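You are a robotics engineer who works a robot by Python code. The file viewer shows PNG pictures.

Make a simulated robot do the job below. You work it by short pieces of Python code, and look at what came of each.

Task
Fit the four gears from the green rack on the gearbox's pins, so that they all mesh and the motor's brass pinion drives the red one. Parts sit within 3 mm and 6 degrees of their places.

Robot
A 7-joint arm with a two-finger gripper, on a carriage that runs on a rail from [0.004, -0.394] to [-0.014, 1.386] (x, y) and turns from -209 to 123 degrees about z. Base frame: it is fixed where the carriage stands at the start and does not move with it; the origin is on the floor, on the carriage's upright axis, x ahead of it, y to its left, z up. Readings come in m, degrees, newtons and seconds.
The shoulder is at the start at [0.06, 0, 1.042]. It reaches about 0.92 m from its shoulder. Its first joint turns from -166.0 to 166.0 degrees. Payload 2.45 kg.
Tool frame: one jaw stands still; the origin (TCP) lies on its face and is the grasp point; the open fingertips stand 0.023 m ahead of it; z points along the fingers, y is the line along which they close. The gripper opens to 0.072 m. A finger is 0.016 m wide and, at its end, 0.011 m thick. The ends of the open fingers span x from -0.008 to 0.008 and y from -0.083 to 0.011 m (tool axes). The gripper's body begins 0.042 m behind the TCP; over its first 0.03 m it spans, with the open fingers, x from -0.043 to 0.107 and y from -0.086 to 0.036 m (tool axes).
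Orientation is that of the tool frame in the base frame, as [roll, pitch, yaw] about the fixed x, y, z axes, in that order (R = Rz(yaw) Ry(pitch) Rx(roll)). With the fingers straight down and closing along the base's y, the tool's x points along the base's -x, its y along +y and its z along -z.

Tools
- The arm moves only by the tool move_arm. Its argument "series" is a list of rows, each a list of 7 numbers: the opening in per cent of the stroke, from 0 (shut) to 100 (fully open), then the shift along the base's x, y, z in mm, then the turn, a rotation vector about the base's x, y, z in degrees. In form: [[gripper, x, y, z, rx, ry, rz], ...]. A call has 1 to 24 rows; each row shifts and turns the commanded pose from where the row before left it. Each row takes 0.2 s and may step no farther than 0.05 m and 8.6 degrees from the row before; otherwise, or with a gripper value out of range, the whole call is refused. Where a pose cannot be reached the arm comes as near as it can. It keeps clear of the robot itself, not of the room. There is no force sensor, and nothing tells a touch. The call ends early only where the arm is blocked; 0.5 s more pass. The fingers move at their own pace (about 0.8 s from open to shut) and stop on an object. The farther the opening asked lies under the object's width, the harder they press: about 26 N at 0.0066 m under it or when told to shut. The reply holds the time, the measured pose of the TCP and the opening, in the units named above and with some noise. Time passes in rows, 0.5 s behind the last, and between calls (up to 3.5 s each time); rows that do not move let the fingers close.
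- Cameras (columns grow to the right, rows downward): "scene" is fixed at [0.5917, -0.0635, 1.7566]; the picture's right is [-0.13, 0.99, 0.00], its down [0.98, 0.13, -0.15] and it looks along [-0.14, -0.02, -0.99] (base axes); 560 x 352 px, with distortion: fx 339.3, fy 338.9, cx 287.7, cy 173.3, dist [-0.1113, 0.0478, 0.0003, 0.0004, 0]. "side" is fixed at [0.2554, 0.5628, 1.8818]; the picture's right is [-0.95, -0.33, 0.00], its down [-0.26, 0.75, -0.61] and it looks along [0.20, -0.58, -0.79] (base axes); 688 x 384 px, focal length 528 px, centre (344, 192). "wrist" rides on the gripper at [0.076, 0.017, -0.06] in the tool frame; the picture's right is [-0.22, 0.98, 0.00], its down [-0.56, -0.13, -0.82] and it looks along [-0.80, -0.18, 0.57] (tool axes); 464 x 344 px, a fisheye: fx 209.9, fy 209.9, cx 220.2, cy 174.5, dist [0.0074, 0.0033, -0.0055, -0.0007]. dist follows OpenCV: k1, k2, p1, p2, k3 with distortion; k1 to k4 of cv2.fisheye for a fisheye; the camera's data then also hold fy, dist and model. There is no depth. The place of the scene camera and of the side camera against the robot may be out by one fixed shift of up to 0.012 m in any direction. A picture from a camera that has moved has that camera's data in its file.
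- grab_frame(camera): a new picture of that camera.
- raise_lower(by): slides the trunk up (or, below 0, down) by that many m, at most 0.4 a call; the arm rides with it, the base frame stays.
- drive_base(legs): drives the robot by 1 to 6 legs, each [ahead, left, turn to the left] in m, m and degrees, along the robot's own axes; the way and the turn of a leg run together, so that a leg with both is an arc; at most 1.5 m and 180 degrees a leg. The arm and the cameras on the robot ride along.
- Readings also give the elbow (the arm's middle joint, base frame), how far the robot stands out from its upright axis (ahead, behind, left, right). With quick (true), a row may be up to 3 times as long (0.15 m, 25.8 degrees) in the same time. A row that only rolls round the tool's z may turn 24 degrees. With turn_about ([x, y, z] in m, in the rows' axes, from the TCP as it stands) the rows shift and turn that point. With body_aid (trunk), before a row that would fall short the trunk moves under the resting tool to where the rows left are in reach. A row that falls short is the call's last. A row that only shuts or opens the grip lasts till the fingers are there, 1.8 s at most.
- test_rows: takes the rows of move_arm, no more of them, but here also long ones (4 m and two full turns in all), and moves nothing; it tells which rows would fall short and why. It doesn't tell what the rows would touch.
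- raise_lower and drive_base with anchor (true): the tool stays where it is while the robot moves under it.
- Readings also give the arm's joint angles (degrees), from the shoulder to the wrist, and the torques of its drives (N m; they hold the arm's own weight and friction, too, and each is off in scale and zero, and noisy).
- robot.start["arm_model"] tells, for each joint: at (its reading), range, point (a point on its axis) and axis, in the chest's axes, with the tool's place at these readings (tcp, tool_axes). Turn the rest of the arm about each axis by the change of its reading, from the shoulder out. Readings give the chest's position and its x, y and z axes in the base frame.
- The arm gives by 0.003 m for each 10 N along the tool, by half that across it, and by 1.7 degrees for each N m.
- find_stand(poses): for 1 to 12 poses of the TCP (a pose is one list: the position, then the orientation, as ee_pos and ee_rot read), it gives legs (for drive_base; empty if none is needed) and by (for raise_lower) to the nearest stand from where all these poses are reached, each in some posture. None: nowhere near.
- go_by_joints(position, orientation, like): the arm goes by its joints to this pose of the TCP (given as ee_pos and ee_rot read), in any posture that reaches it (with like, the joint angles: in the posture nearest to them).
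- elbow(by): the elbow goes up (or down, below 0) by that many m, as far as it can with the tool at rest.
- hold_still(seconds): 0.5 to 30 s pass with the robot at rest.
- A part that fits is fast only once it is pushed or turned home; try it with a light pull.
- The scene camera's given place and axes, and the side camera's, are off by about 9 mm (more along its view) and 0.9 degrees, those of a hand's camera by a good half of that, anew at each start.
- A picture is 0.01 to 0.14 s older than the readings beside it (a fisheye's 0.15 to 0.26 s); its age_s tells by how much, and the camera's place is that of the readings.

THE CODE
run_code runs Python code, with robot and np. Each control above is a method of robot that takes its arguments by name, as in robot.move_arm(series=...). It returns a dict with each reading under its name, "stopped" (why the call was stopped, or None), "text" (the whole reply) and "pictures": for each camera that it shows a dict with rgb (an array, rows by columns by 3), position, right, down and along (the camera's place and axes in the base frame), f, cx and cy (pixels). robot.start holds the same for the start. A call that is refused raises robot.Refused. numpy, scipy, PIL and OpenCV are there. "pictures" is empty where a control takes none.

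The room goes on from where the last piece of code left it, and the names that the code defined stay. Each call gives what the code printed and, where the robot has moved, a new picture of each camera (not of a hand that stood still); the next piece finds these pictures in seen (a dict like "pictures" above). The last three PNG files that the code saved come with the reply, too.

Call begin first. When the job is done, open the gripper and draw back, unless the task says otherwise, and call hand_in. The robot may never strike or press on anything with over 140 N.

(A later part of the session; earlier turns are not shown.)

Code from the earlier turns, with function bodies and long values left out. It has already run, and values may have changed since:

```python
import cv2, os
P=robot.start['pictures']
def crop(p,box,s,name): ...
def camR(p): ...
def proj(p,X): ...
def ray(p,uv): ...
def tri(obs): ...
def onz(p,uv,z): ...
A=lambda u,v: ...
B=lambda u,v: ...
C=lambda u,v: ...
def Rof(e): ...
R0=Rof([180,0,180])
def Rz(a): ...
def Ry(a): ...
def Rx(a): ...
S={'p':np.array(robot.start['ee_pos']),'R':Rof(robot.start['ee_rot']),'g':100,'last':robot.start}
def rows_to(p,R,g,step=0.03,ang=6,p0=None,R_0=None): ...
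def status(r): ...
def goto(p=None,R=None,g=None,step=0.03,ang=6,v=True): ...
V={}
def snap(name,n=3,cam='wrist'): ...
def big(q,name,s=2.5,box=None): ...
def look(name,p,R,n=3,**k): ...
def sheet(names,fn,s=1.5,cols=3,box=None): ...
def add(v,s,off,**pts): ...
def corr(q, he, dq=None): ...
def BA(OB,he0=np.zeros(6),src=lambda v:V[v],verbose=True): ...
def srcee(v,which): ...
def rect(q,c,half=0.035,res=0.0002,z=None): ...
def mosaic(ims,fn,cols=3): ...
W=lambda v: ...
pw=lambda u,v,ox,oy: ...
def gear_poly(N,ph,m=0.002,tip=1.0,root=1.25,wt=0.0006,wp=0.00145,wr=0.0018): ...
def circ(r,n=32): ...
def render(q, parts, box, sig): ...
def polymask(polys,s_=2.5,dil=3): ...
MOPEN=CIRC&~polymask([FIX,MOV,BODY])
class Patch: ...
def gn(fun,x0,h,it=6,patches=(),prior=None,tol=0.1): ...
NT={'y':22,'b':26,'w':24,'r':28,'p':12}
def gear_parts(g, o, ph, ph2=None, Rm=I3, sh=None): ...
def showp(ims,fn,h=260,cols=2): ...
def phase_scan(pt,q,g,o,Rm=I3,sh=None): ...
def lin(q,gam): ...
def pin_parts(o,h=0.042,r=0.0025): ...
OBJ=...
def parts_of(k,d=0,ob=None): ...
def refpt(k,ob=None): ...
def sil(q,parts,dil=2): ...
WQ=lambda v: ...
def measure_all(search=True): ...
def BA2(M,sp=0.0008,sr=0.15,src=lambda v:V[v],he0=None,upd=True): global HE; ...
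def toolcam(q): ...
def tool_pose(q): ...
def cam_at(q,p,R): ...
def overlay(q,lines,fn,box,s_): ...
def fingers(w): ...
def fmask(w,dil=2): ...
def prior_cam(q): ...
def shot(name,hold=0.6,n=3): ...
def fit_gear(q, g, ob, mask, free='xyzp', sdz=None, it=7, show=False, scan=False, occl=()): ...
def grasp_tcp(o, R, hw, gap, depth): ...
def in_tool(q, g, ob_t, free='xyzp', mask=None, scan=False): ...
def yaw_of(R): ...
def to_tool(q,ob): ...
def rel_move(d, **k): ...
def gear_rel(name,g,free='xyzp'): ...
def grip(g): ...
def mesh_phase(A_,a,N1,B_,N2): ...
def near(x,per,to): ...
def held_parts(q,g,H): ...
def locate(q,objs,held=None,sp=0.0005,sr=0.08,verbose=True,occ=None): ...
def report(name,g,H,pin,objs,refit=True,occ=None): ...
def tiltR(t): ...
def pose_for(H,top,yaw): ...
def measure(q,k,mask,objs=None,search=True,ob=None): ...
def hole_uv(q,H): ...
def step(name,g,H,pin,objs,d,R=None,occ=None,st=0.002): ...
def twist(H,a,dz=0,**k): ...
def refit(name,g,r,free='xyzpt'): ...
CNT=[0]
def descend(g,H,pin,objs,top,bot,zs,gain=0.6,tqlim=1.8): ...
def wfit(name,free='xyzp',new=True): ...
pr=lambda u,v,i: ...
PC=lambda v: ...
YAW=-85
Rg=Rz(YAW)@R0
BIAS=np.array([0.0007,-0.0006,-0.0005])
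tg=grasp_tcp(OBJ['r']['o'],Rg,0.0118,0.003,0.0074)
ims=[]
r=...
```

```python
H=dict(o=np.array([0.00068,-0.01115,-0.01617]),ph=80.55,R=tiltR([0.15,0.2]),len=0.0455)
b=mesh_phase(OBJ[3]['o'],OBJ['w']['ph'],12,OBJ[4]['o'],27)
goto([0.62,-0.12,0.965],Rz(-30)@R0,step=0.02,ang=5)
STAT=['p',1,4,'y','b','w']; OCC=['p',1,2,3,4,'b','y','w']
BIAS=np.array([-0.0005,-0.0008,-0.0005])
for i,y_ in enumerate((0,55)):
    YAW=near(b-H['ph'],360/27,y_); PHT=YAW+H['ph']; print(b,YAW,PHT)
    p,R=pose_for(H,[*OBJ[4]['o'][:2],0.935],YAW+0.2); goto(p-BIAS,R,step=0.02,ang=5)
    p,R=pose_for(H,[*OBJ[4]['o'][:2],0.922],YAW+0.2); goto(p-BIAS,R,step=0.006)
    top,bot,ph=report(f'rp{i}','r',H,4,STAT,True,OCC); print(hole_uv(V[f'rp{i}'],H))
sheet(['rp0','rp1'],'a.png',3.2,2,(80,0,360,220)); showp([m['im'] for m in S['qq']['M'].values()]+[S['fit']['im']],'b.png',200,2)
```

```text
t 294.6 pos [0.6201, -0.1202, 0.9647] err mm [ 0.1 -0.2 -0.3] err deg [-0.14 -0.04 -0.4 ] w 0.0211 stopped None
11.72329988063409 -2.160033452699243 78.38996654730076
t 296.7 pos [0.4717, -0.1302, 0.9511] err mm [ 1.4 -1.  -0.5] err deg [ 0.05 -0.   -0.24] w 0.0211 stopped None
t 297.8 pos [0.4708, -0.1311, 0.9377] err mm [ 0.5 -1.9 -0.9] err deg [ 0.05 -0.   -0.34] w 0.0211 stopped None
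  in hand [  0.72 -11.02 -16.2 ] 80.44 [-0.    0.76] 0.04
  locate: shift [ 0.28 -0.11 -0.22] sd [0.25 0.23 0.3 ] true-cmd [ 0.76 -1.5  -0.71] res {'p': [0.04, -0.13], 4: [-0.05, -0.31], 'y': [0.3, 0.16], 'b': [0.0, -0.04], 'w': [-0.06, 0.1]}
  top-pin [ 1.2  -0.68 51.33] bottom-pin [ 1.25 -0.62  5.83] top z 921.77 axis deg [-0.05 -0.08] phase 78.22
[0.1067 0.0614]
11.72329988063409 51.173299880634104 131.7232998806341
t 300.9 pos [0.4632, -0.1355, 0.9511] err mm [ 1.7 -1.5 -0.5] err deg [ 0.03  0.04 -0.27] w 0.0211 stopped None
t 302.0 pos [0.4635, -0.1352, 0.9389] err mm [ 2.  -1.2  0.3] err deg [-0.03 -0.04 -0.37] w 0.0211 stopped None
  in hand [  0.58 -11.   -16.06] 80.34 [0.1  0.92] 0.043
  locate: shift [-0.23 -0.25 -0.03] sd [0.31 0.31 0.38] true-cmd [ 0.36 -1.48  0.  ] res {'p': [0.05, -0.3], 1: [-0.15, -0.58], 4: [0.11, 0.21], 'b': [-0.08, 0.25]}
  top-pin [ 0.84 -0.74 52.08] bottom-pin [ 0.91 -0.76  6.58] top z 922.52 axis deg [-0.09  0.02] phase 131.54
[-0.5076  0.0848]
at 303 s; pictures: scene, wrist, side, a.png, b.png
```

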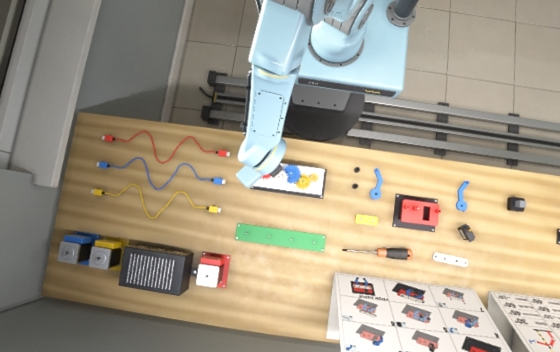

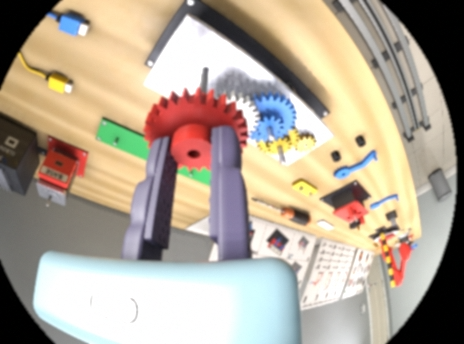

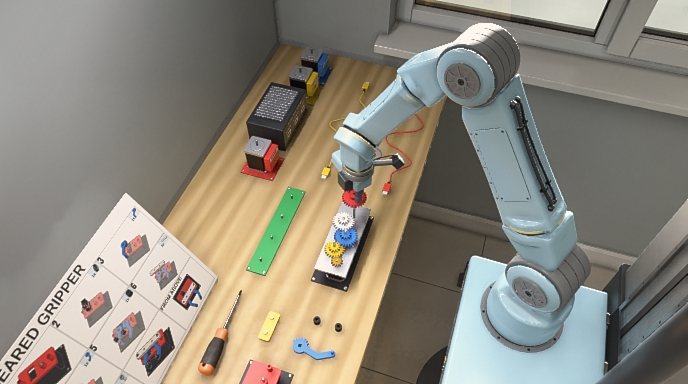

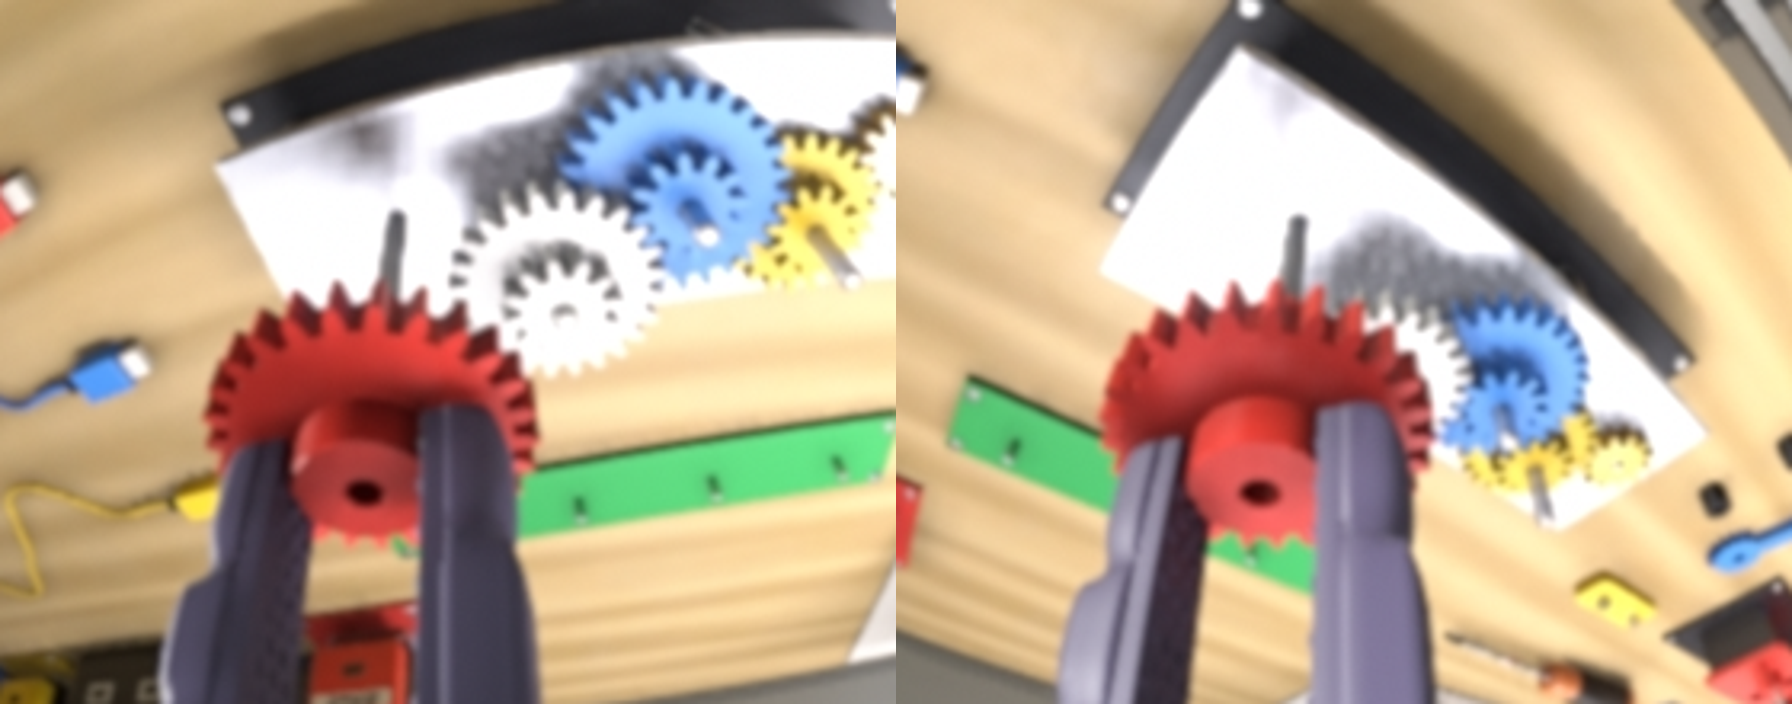

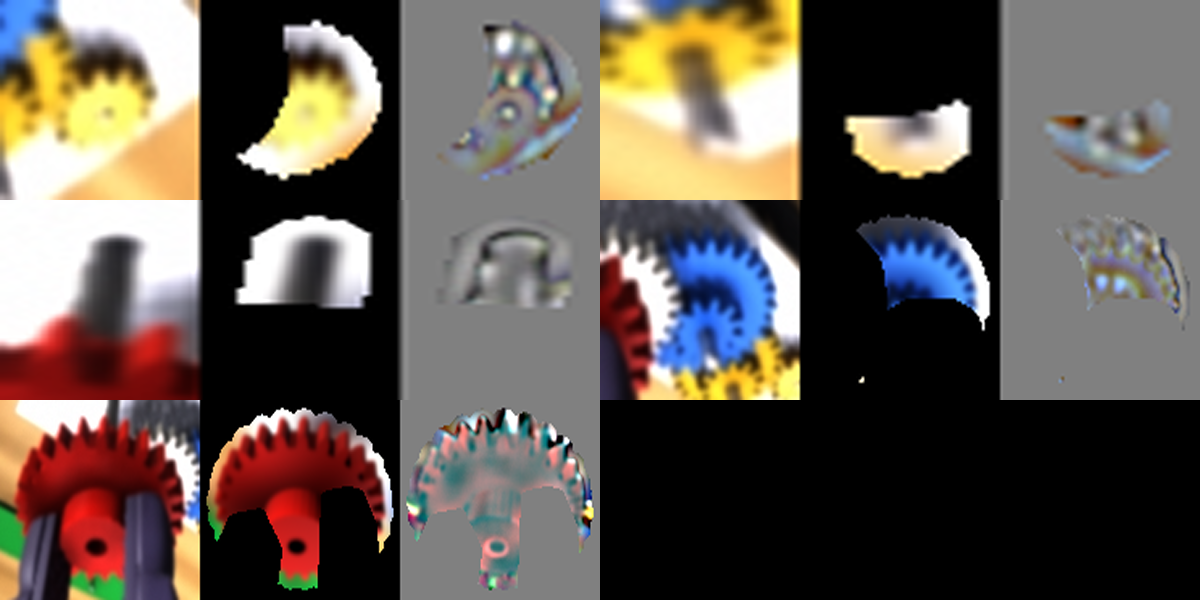

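```python
YAW=near(b-H['ph'],360/27,0); PHT=YAW+H['ph']
BIAS=np.array([0.0004,-0.0014,-0.0005]); H['R']=tiltR([0.12,0.3])
p,R=pose_for(H,[*OBJ[4]['o'][:2],0.925],YAW+0.3); goto(p-BIAS,R,step=0.02,ang=5)
top,bot,ph=step('rp2','r',H,4,STAT,[0,0,-3],occ=OCC)
def descend(g,H,pin,objs,top,bot,zs,gain=0.6,tqlim=1.8,occ=None):
    for dz in zs:
        e=(bot-OBJ[pin]['o'])[:2]*1e3; tq0=np.array(S['last']['joint torques']); z0=top[2]
        c=np.clip(-gain*e,-0.9,0.9); CNT[0]+=1
        top,bot,ph=step(f'd{CNT[0]}',g,H,pin,objs,[c[0],c[1],-dz],st=0.002 if dz<5 else 0.003,occ=occ)
        dt=np.array(S['last']['joint torques'])-tq0; lag=dz-(z0-top[2])*1e3
        if dt[1]>tqlim or abs(dt[3])>1.0 or lag>1.6: print('HALT dtq',dt,'lag',lag); return top,bot,ph,False
    return top,bot,ph,True
top,bot,ph,ok=descend('r',H,4,STAT,top,bot,[2,1.5],gain=0.8,occ=OCC)
if ok and np.linalg.norm((bot-OBJ[4]['o'])[:2])<0.0005:
    top,bot,ph,ok=descend('r',H,4,STAT,top,bot,[2,2,2.5,3],gain=0.5,occ=OCC)
```

```text
t 305.1 pos [0.4703, -0.1299, 0.9415] err mm [ 0.9 -1.2 -0.1] err deg [ 0.01 -0.2  -0.24] w 0.0211 stopped None
t 305.7 pos [0.4714, -0.1293, 0.9385] err mm [ 2.  -0.6 -0.1] err deg [ 0.02 -0.   -0.04] w 0.0211 stopped None
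  locate: shift [0.44 0.16 0.25] sd [0.24 0.23 0.28] true-cmd [ 1.52 -0.97  0.44] res {'p': [-0.04, -0.27], 4: [-0.01, -0.51], 'y': [0.28, 0.03], 'b': [-0.0, -0.01], 'w': [-0.03, 0.09]}
  top-pin [ 1.13  0.42 52.51] bottom-pin [1.17 0.4  7.01] top z 922.95 axis deg [-0.06  0.03] phase 78.65
  hole px [0.1  0.04] tq [0.14, -17.67, -0.97, -8.06, -0.19, 0.01, 0.03]
t 306.9 pos [0.47, -0.1303, 0.9363] err mm [ 1.5 -1.3 -0.3] err deg [ 0.02 -0.   -0.04] w 0.0211 stopped None
  locate: shift [ 0.03 -0.34  0.1 ] sd [0.26 0.23 0.31] true-cmd [ 0.93 -1.72 -0.08] res {'p': [-0.01, -0.41], 4: [0.09, -0.25], 'y': [0.25, 0.03], 'b': [-0.03, 0.02], 'w': [0.01, 0.1]}
  top-pin [-0.36 -0.67 49.99] bottom-pin [-0.31 -0.75  4.49] top z 920.44 axis deg [-0.07  0.1 ] phase 78.6
  hole px [0.1  0.05] tq [0.24, -17.54, -0.96, -7.98, -0.21, -0.03, 0.04]
t 308.2 pos [0.4692, -0.1284, 0.9351] err mm [ 0.5 -0.  -0. ] err deg [-0.08  0.   -0.04] w 0.0211 stopped None
  locate: shift [ 0.08 -0.54 -0.2 ] sd [0.25 0.23 0.3 ] true-cmd [ 0.67 -1.32 -0.26] res {'p': [0.06, -0.27], 4: [0.03, -0.34], 'y': [0.26, 0.1], 'b': [0.01, 0.02], 'w': [-0.02, 0.15]}
  top-pin [-0.38  0.34 48.32] bottom-pin [-0.33  0.26  2.82] top z 918.76 axis deg [-0.06  0.1 ] phase 78.62
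  hole px [0.09 0.02] tq [0.21, -17.71, -0.9, -7.97, -0.21, -0.03, 0.06]
t 309.4 pos [0.4695, -0.1294, 0.9346] err mm [ 0.6 -0.9  1.5] err deg [-0.08  0.   -0.04] w 0.0211 stopped None
  locate: shift [ 0.02 -0.22 -0.46] sd [0.25 0.23 0.3 ] true-cmd [ 0.44 -1.28  0.28] res {'p': [0.06, -0.26], 4: [-0.07, -0.5], 'y': [0.3, 0.11], 'b': [0.05, 0.08], 'w': [-0.09, 0.19]}
  top-pin [-0.45  0.24 46.85] bottom-pin [-0.4   0.17  1.35] top z 917.3 axis deg [-0.07  0.09] phase 78.6
  hole px [0.1  0.03] tq [-0.11, -17.55, -0.9, -7.77, -0.2, 0.02, 0.05]
t 310.9 pos [0.4692, -0.1295, 0.9311] err mm [ 0.1 -0.9 -0. ] err deg [ 0.02 -0.   -0.04] w 0.0211 stopped None
  locate: shift [ 0.33 -0.06 -0.04] sd [0.25 0.22 0.29] true-cmd [ 0.5  -1.28 -0.3 ] res {'p': [0.0, -0.25], 1: [-0.07, -0.27], 4: [-0.08, -0.75], 'y': [0.27, 0.13], 'b': [0.05, -0.0], 'w': [-0.04, 0.09]}
  top-pin [-0.18  0.17 44.27] bottom-pin [-0.1   0.12 -1.23] top z 914.71 axis deg [-0.1   0.06] phase 78.59
  hole px [0.1  0.01] tq [0.08, -17.8, -1.1, -7.82, -0.2, 0.0, 0.03]
t 312.1 pos [0.47, -0.1298, 0.9294] err mm [ 0.9 -1.2  0.8] err deg [ 0.02 -0.   -0.04] w 0.0211 stopped None
  locate: shift [ 0.1  -0.01 -0.21] sd [0.24 0.22 0.29] true-cmd [ 0.67 -1.21 -0.24] res {'p': [-0.01, -0.25], 1: [-0.01, -0.49], 4: [-0.12, -0.76], 'y': [0.25, 0.11], 'b': [0.03, 0.02], 'w': [-0.03, 0.17]}
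  top-pin [ 0.04  0.18 41.83] bottom-pin [ 0.11  0.14 -3.67] top z 912.27 axis deg [-0.08  0.05] phase 78.63
  hole px [0.09 0.03] tq [0.35, -17.98, -0.84, -7.69, -0.18, -0.01, 0.02]
t 313.4 pos [0.4694, -0.1297, 0.9265] err mm [ 0.3 -1.   0.9] err deg [ 0.02 -0.   -0.04] w 0.0211 stopped None
  locate: shift [ 0.34  0.14 -0.14] sd [0.25 0.22 0.3 ] true-cmd [ 0.75 -1.12 -0.26] res {'p': [0.02, -0.3], 1: [0.07, -0.37], 4: [-0.16, -0.79], 'y': [0.32, 0.07], 'b': [-0.01, -0.02], 'w': [-0.04, 0.27]}
  top-pin [ 0.08  0.2  38.81] bottom-pin [ 0.14  0.15 -6.69] top z 909.25 axis deg [-0.07  0.06] phase 78.67
  hole px [0.1  0.02] tq [0.24, -17.99, -1.08, -7.71, -0.2, -0.02, 0.03]
at 314 s; pictures: scene, wrist, side
```

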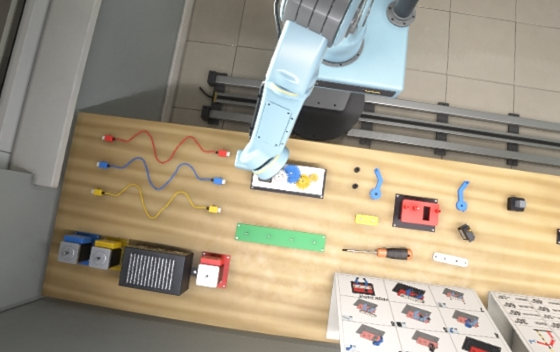

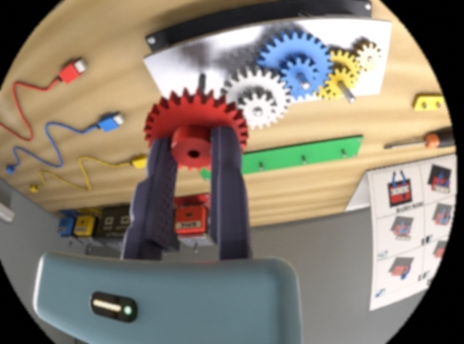

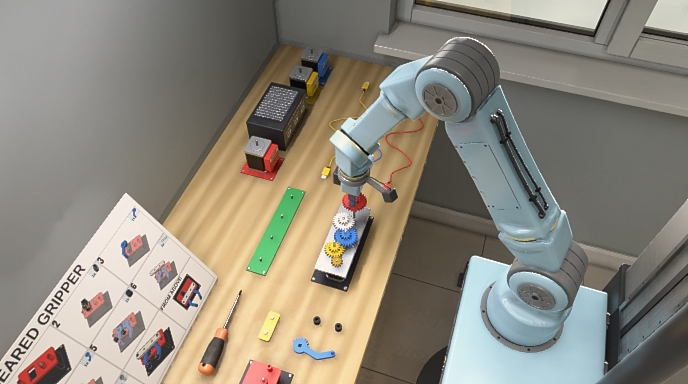

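```python
top,bot,ph,ok=descend('r',H,4,STAT,top,bot,[7,8,7.5],gain=0.15,occ=OCC)
v=f'd{CNT[0]}'; r=in_tool(V[v],'r',dict(o=H['o'],ph=H['ph']),'xyzpt'); print((r['o']*1e3).round(2),round(r['ph'],2),r['tilt'].round(2),round(r['rms'],3))
qq=locate(V['rp2'],STAT,('r',H),occ=OCC)
rw=fit_gear(qq,'w',OBJ['w'],fmask(qq['w']),'xyzp',occl=[held_parts(qq,'r',H),parts_of(3)]); print('white',rw['o']*1e3,rw['ph'],'target',PHT,'now',ph)
big(v,'a.png',5,(110,10,370,200))
```

```text
t 314.9 pos [0.469, -0.1291, 0.9192] err mm [-0.1 -0.4  0.6] err deg [-0.08  0.   -0.04] w 0.0211 stopped None
  locate: shift [ 0.12  0.   -0.05] sd [0.24 0.21 0.28] true-cmd [ 0.97 -1.27  0.26] res {'p': [-0.04, -0.3], 1: [0.02, -0.19], 4: [-0.02, -2.13], 'y': [0.32, 0.08], 'b': [-0.0, -0.02], 'w': [-0.04, 0.19]}
  top-pin [ 0.26  0.04 32.31] bottom-pin [  0.33   0.03 -13.19] top z 902.76 axis deg [-0.08  0.01] phase 78.6
  hole px [0.1  0.01] tq [0.46, -18.06, -0.92, -7.3, -0.18, 0.0, 0.04]
t 316.4 pos [0.4704, -0.1302, 0.9114] err mm [ 1.4 -1.5  0.8] err deg [-0.08  0.   -0.04] w 0.0211 stopped None
  locate: shift [0.4  0.08 0.07] sd [0.25 0.21 0.29] true-cmd [ 0.85 -1.23  0.17] res {'p': [-0.05, -0.36], 1: [0.19, -0.47], 'y': [0.29, 0.08], 'b': [-0.03, -0.07], 'w': [-0.06, 0.17]}
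  top-pin [ 0.11  0.07 24.23] bottom-pin [  0.19   0.06 -21.27] top z 894.68 axis deg [-0.11  0.02] phase 78.64
  hole px [0.1  0.02] tq [0.04, -18.57, -0.63, -7.27, -0.2, 0.02, 0.02]
t 317.9 pos [0.4694, -0.1297, 0.9041] err mm [ 0.4 -0.9  1. ] err deg [ 0.02 -0.   -0.04] w 0.0211 stopped None
  locate: shift [ 0.46 -0.3  -0.12] sd [0.25 0.2  0.28] true-cmd [ 1.03 -1.23  0.33] res {'p': [-0.01, -0.32], 1: [0.13, -0.44], 'y': [0.28, 0.11], 'b': [0.03, -0.03], 'w': [-0.08, 0.15]}
  top-pin [ 0.24  0.07 16.89] bottom-pin [  0.28   0.05 -28.61] top z 887.33 axis deg [-0.05  0.02] phase 78.59
  hole px [0.07 0.02] tq [0.19, -18.36, -0.95, -7.31, -0.18, 0.01, 0.05]
[  0.54 -11.12 -16.13] 80.47 [0.6  0.65] 0.034
  locate: shift [0.44 0.16 0.25] sd [0.24 0.23 0.28] true-cmd [ 1.52 -0.97  0.44] res {'p': [-0.04, -0.27], 4: [-0.01, -0.51], 'y': [0.28, 0.03], 'b': [-0.0, -0.01], 'w': [-0.03, 0.09]}
white [ 484.4941 -105.0127  866.6889] 91.22661228122412 target 78.38996654730076 now 78.59489620806842
at 319 s; pictures: scene, wrist, side, a.png
```

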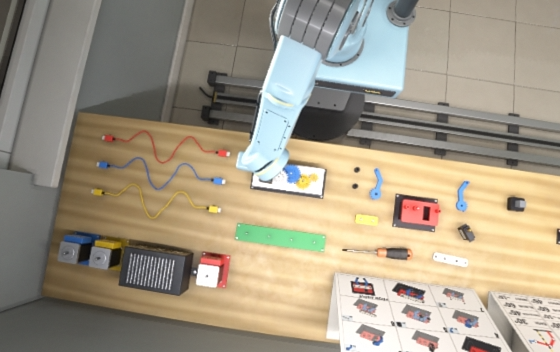

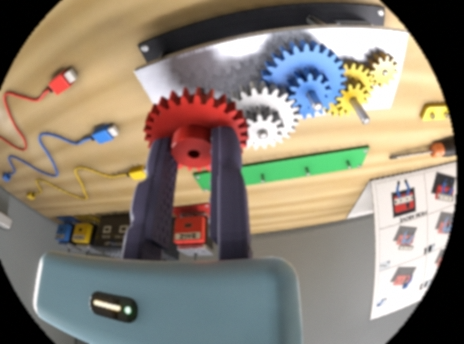

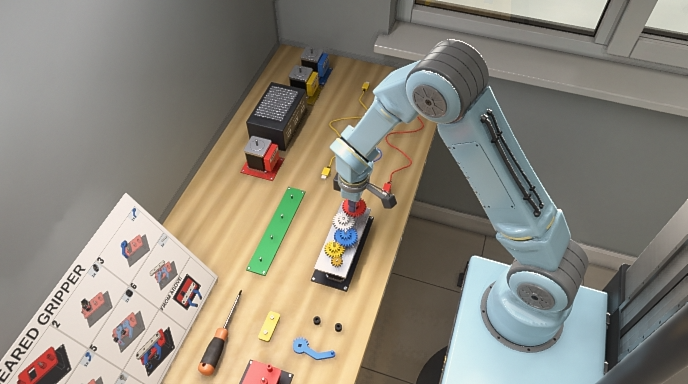

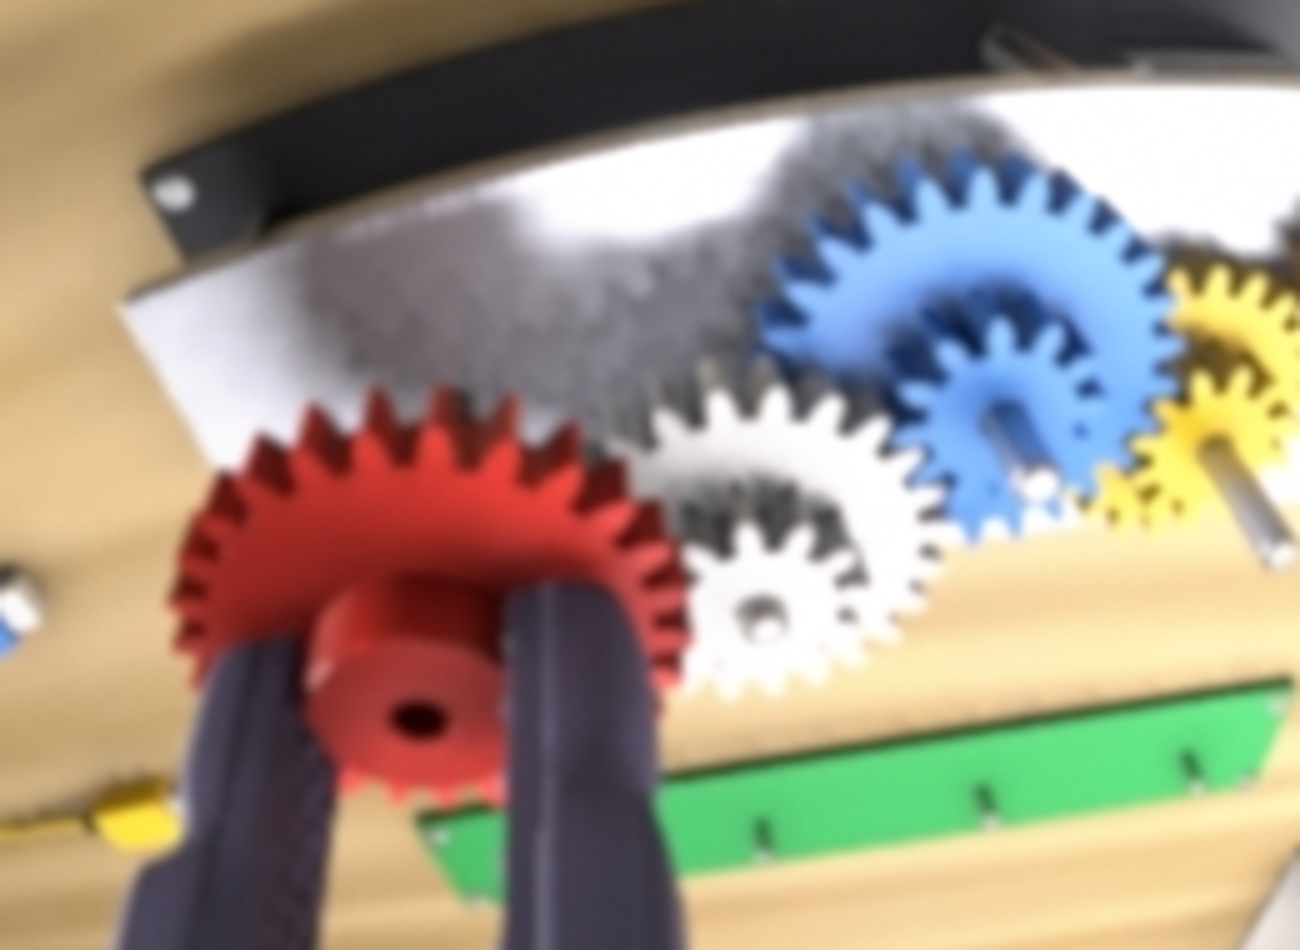

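```python
top,bot,ph,ok=descend('r',H,4,STAT,top,bot,[3,2.5,2.5,2],gain=0,occ=OCC)
print(ok,top)
if ok: top,bot,ph,ok=descend('r',H,4,STAT,top,bot,[1,1],gain=0,occ=OCC,tqlim=0.8); print(ok,top)
```

```text
t 319.3 pos [0.4703, -0.1296, 0.9007] err mm [ 1.3 -0.8  0.6] err deg [ 0.02 -0.   -0.04] w 0.0211 stopped None
  locate: shift [-0.13  0.05 -0.73] sd [0.25 0.2  0.28] true-cmd [ 1.09 -1.27 -0.21] res {'p': [0.01, -0.35], 1: [0.19, -0.38], 'y': [0.3, 0.14], 'b': [-0.02, 0.04], 'w': [-0.19, 0.31]}
  top-pin [ 0.3   0.02 13.36] bottom-pin [  0.36  -0.03 -32.14] top z 883.8 axis deg [-0.07  0.05] phase 78.62
  hole px [0.07 0.02] tq [0.11, -18.76, -0.99, -7.08, -0.22, 0.02, -0.01]
t 320.5 pos [0.4698, -0.1296, 0.899] err mm [ 0.8 -0.8  1.4] err deg [ 0.02 -0.   -0.04] w 0.0211 stopped None
  locate: shift [ 0.15  0.03 -0.66] sd [0.25 0.2  0.28] true-cmd [ 0.95 -1.31  0.28] res {'p': [0.05, -0.35], 1: [0.23, -0.44], 'y': [0.31, 0.16], 'b': [-0.04, 0.01], 'w': [-0.19, 0.32]}
  top-pin [ 0.17 -0.02 11.34] bottom-pin [  0.24  -0.05 -34.16] top z 881.79 axis deg [-0.09  0.04] phase 78.62
  hole px [0.13 0.03] tq [0.06, -18.67, -0.85, -6.98, -0.23, 0.01, 0.03]
t 321.8 pos [0.4708, -0.1287, 0.8968] err mm [1.8 0.1 1.7] err deg [ 0.02 -0.   -0.04] w 0.0211 stopped None
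  locate: shift [ 0.01 -0.27 -0.23] sd [0.24 0.19 0.26] true-cmd [ 1.12 -1.16  0.29] res {'p': [-0.11, -0.46], 1: [0.22, -0.5], 'y': [0.25, 0.08], 'b': [-0.0, 0.01], 'w': [-0.04, 0.17]}
  top-pin [0.32 0.12 8.85] bottom-pin [  0.37   0.07 -36.65] top z 879.3 axis deg [-0.06  0.06] phase 78.58
  hole px [0.1  0.02] tq [0.12, -18.37, -1.14, -7.11, -0.2, 0.02, 0.05]
t 322.9 pos [0.4697, -0.1297, 0.8943] err mm [ 0.7 -0.9  1.2] err deg [ 0.02 -0.   -0.04] w 0.0211 stopped None
  locate: shift [ 0.23 -0.19 -0.37] sd [0.24 0.19 0.26] true-cmd [ 1.07 -1.2   0.33] res {'p': [-0.04, -0.49], 1: [0.26, -0.5], 'y': [0.33, 0.07], 'b': [-0.02, 0.02], 'w': [-0.1, 0.23]}
  top-pin [0.29 0.08 6.9 ] bottom-pin [  0.33   0.02 -38.6 ] top z 877.34 axis deg [-0.06  0.07] phase 78.61
  hole px [0.1  0.03] tq [0.06, -18.78, -0.72, -7.03, -0.18, 0.01, 0.04]
True [ 0.4705 -0.1412  0.8773]
t 324.0 pos [0.4703, -0.1301, 0.8925] err mm [ 1.3 -1.3  0.4] err deg [-0.08  0.   -0.04] w 0.0211 stopped None
  locate: shift [ 0.36  0.22 -0.27] sd [0.24 0.19 0.26] true-cmd [ 1.09 -1.28  0.16] res {'p': [0.01, -0.37], 1: [0.26, -0.41], 'y': [0.28, 0.11], 'b': [-0.07, 0.0], 'w': [-0.15, 0.14]}
  top-pin [0.32 0.02 5.72] bottom-pin [  0.38   0.02 -39.78] top z 876.16 axis deg [-0.08 -0.  ] phase 78.63
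  hole px [0.08 0.01] tq [0.16, -18.84, -0.97, -6.83, -0.18, 0.0, 0.03]
t 325.0 pos [0.4702, -0.1301, 0.8923] err mm [ 1.2 -1.3  1.2] err deg [-0.08  0.   -0.04] w 0.0211 stopped None
  locate: shift [ 0.37  0.19 -0.13] sd [0.24 0.19 0.26] true-cmd [ 1.12 -1.26  0.81] res {'p': [-0.03, -0.43], 1: [0.27, -0.57], 'y': [0.26, 0.13], 'b': [-0.05, 0.01], 'w': [-0.14, 0.09]}
  top-pin [0.35 0.04 5.38] bottom-pin [  0.42   0.02 -40.12] top z 875.82 axis deg [-0.09  0.03] phase 78.64
  hole px [0.12 0.  ] tq [0.31, -17.73, -0.83, -6.24, -0.17, -0.01, 0.04]
HALT dtq [ 0.15  1.11  0.14  0.59  0.01 -0.01  0.01] lag 0.6562462353251188
False [ 0.4705 -0.1412  0.8758]
at 326 s; pictures: scene, wrist, side
```

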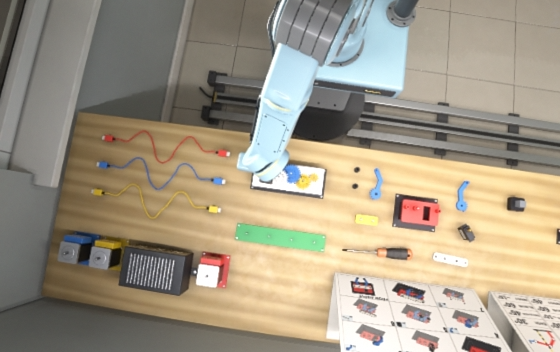

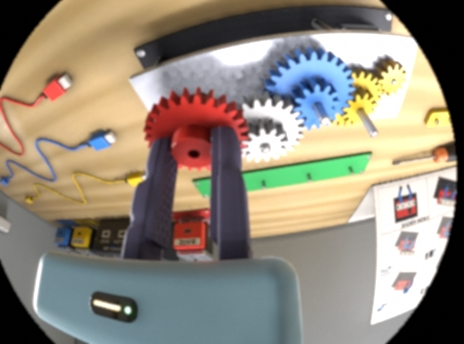

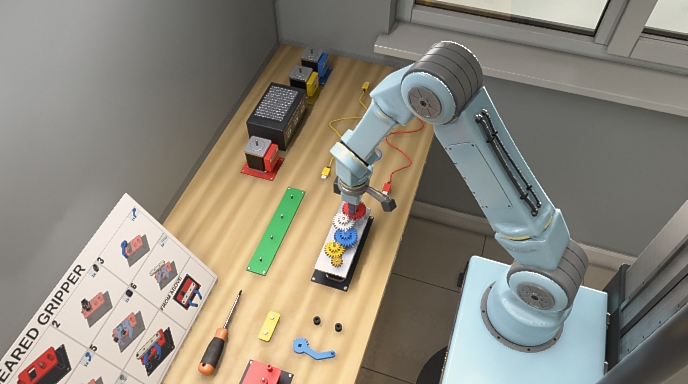

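```python
goto(S['p']+[0,0,0.0005]); grip(44)
rel_move([0,0.0015,0]); rel_move([0,0,0.045],step=0.01)
OBJ['r'].update(o=np.array([*OBJ[4]['o'][:2],0.8762]),ph=78.6,on=1)
goto(S['p']+[0,0,0.005],g=100)
look('f0',[0.51,-0.05,0.935],Ry(20)@R0)
look('f1',[0.51,-0.115,0.935],Ry(20)@R0)
look('f2',[0.50,-0.075,0.935],Rz(-80)@R0)
look('f3',[0.50,-0.01,0.935],Rz(-80)@R0)
look('f4',[0.37,-0.12,0.905],Ry(-15)@R0) if False else None
sheet(['f0','f1','f2','f3'],'a.png',3,2,(70,0,370,190))
```

```text
t 325.9 pos [0.4703, -0.13, 0.8923] err mm [ 1.3 -1.2  0.7] err deg [-0.08  0.   -0.04] w 0.0211 stopped None
t 326.5 pos [0.4701, -0.13, 0.8922] err mm [ 1.1 -1.2  0.6] err deg [-0.08  0.   -0.04] w 0.0313 stopped None
t 327.1 pos [0.471, -0.1283, 0.8916] err mm [ 2. -1. -0.] err deg [-0.08  0.   -0.04] w 0.0313 stopped None
t 328.4 pos [0.4691, -0.1279, 0.9369] err mm [ 0.3 -0.7  0.3] err deg [-0.08  0.   -0.04] w 0.0313 stopped None
t 329.2 pos [0.4694, -0.1282, 0.9421] err mm [ 0.6 -1.   0.5] err deg [-0.08  0.   -0.04] w 0.0711 stopped None
t 330.6 pos [0.5098, -0.0511, 0.9348] err mm [-0.2 -1.1 -0.2] err deg [-0.28 -0.2  -0.3 ] w 0.0711 stopped None
t 332.2 pos [0.5102, -0.1161, 0.9356] err mm [ 0.2 -1.1  0.6] err deg [-0.28 -0.3  -0.3 ] w 0.0711 stopped None
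t 336.0 pos [0.5014, -0.0757, 0.9359] err mm [ 1.4 -0.7  0.9] err deg [-0.02  0.1  -0.2 ] w 0.0711 stopped None
t 337.5 pos [0.5013, -0.0097, 0.9369] err mm [1.3 0.3 1.9] err deg [-0.13  0.18 -0.1 ] w 0.0711 stopped None
at 338 s; pictures: scene, wrist, side, a.png
```

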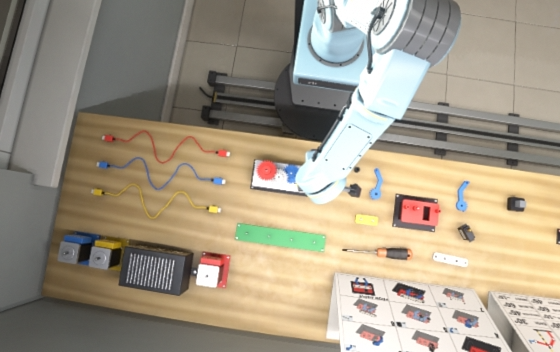

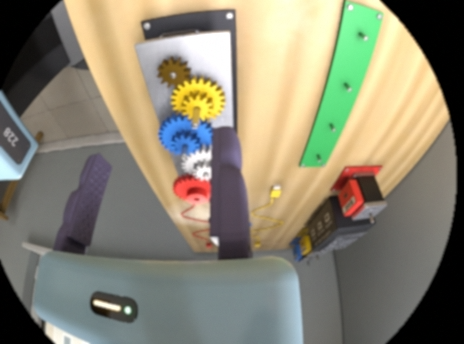

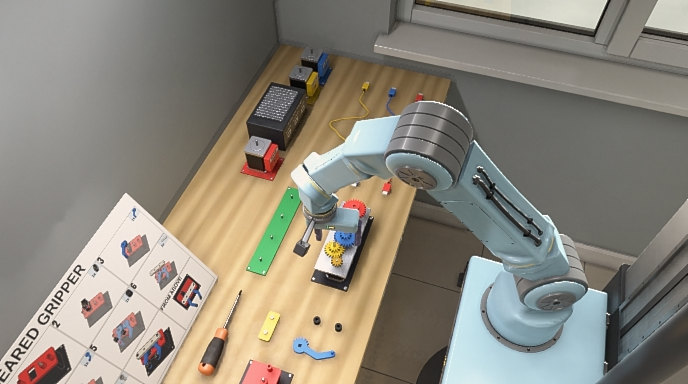

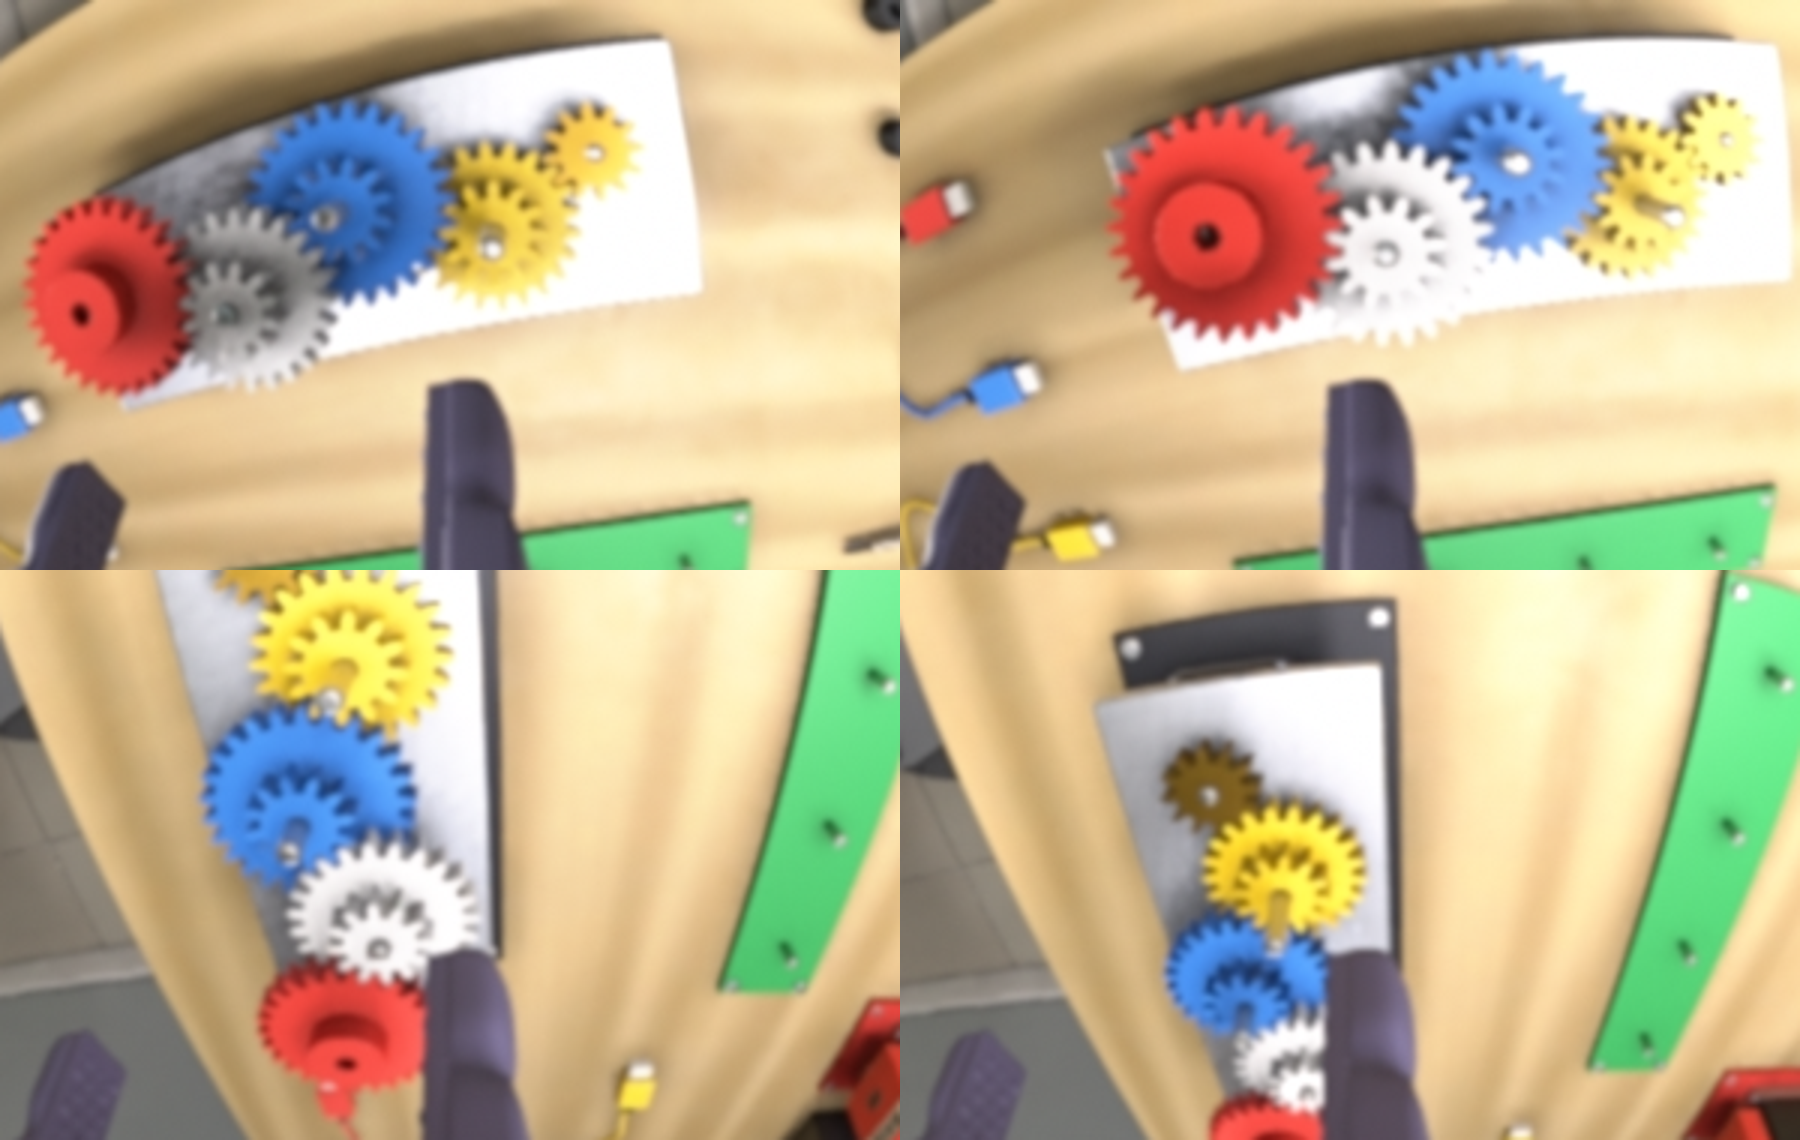

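```python
goto([0.47,-0.03,0.97],Rz(-30)@R0); goto([0.37,-0.10,0.96],R0)
look('f4',[0.37,-0.16,0.875],R0)
look('f5',[0.37,0.0,0.875],R0)
goto([0.37,0.0,0.97]); goto([0.32,-0.19,1.06])
OBJ[4]['h']=0.001; PINOF={'y':1,'b':2,'w':3,'r':4}; order=['p','y','b','w','r']
FV=['f0','f1','f2','f3','f4','f5']; QS={v:locate(V[v],['p','y','b','w','r'],occ=['p',1,2,3,'y','b','w','r'],verbose=False) for v in FV}
for g in 'ybwr':
    out=[]
    for v in FV:
        qq=QS[v]; occl=[parts_of(k) for k in order[order.index(g)+1:]]+[parts_of(k) for k in (1,2,3)]
        try:
            pt=Patch(qq,parts_of(g),MOPEN&~np.any([sil(qq,o_,2) for o_ in occl],0))
            if not pt.ok or pt.frac<0.45: continue
            r=fit_gear(qq,g,OBJ[g],MOPEN,'xyzpt',occl=occl); out.append(np.r_[(r['o']-OBJ[g]['o'])*1e3,r['ph'],r['tilt']])
        except Exception as e: print(g,v,e)
    print(g,len(out),'off mm / phase / tilt',np.median(out,0).round(2),'top z',OBJ[g]['o'][2]*1e3+np.median(out,0)[2])
for a,b_,pa,pb in (('p','y','p',1),('y','b',1,2),('b','w',2,3),('w','r',3,4)):
    per=360/NT[b_]; print(a,b_,'phase error',round(near(OBJ[b_]['ph']-mesh_phase(OBJ[pa]['o'],OBJ[a]['ph'],12,OBJ[pb]['o'],NT[b_]),per,0),2))
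sheet(['f4','f5'],'a.png',3.6,2,(110,70,370,220))
robot.hold_still(seconds=2)
sd=snap('sd3',5,'side'); crop(sd,(295,180,395,300),8,'b.png')
sc=snap('sc3',5,'scene'); mosaic([cv2.resize(P['scene']['rgb'][100:352],None,fx=2.5,fy=2.5),cv2.resize(sc['rgb'][100:352],None,fx=2.5,fy=2.5)],'c.png',1)
```

```text
t 340.1 pos [0.4699, -0.0305, 0.97] err mm [-0.1 -0.5  0. ] err deg [-0.14 -0.04  0.2 ] w 0.0711 stopped None
t 341.6 pos [0.3715, -0.0992, 0.9602] err mm [1.5 0.8 0.2] err deg [ 0.2 -0.3  0. ] w 0.0711 stopped None
t 342.9 pos [0.3727, -0.1605, 0.8756] err mm [ 2.7 -0.5  0.6] err deg [ 0.2 -0.3 -0.1] w 0.0711 stopped None
t 345.1 pos [0.3718, 0.0021, 0.8753] err mm [1.8 2.1 0.3] err deg [-0.1 -0.3 -0.1] w 0.0711 stopped None
t 346.8 pos [0.371, -0.0012, 0.971] err mm [ 1.  -1.2  1. ] err deg [-0.1 -0.3 -0.1] w 0.0711 stopped None
t 348.8 pos [0.3205, -0.1881, 1.0611] err mm [0.5 1.9 1.1] err deg [-0.  -0.3 -0.1] w 0.0711 stopped None
y 4 off mm / phase / tilt [ -0.06   0.13   0.16 109.46  -0.2   -0.08] top z 848.7573143607816
b 6 off mm / phase / tilt [ -0.15  -0.15  -0.08 123.13  -0.12  -0.2 ] top z 857.5173393462414
w 5 off mm / phase / tilt [ 0.13 -0.14  0.06 91.25  0.02 -0.13] top z 866.6618519236721
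r 6 off mm / phase / tilt [-0.21 -0.13 -0.06 78.5  -0.52  0.01] top z 876.1410024339851
p y phase error 0.1
y b phase error 0.13
b w phase error 0.29
w r phase error 0.21
at 351 s; pictures: scene, wrist, side, a.png, b.png, c.png
```

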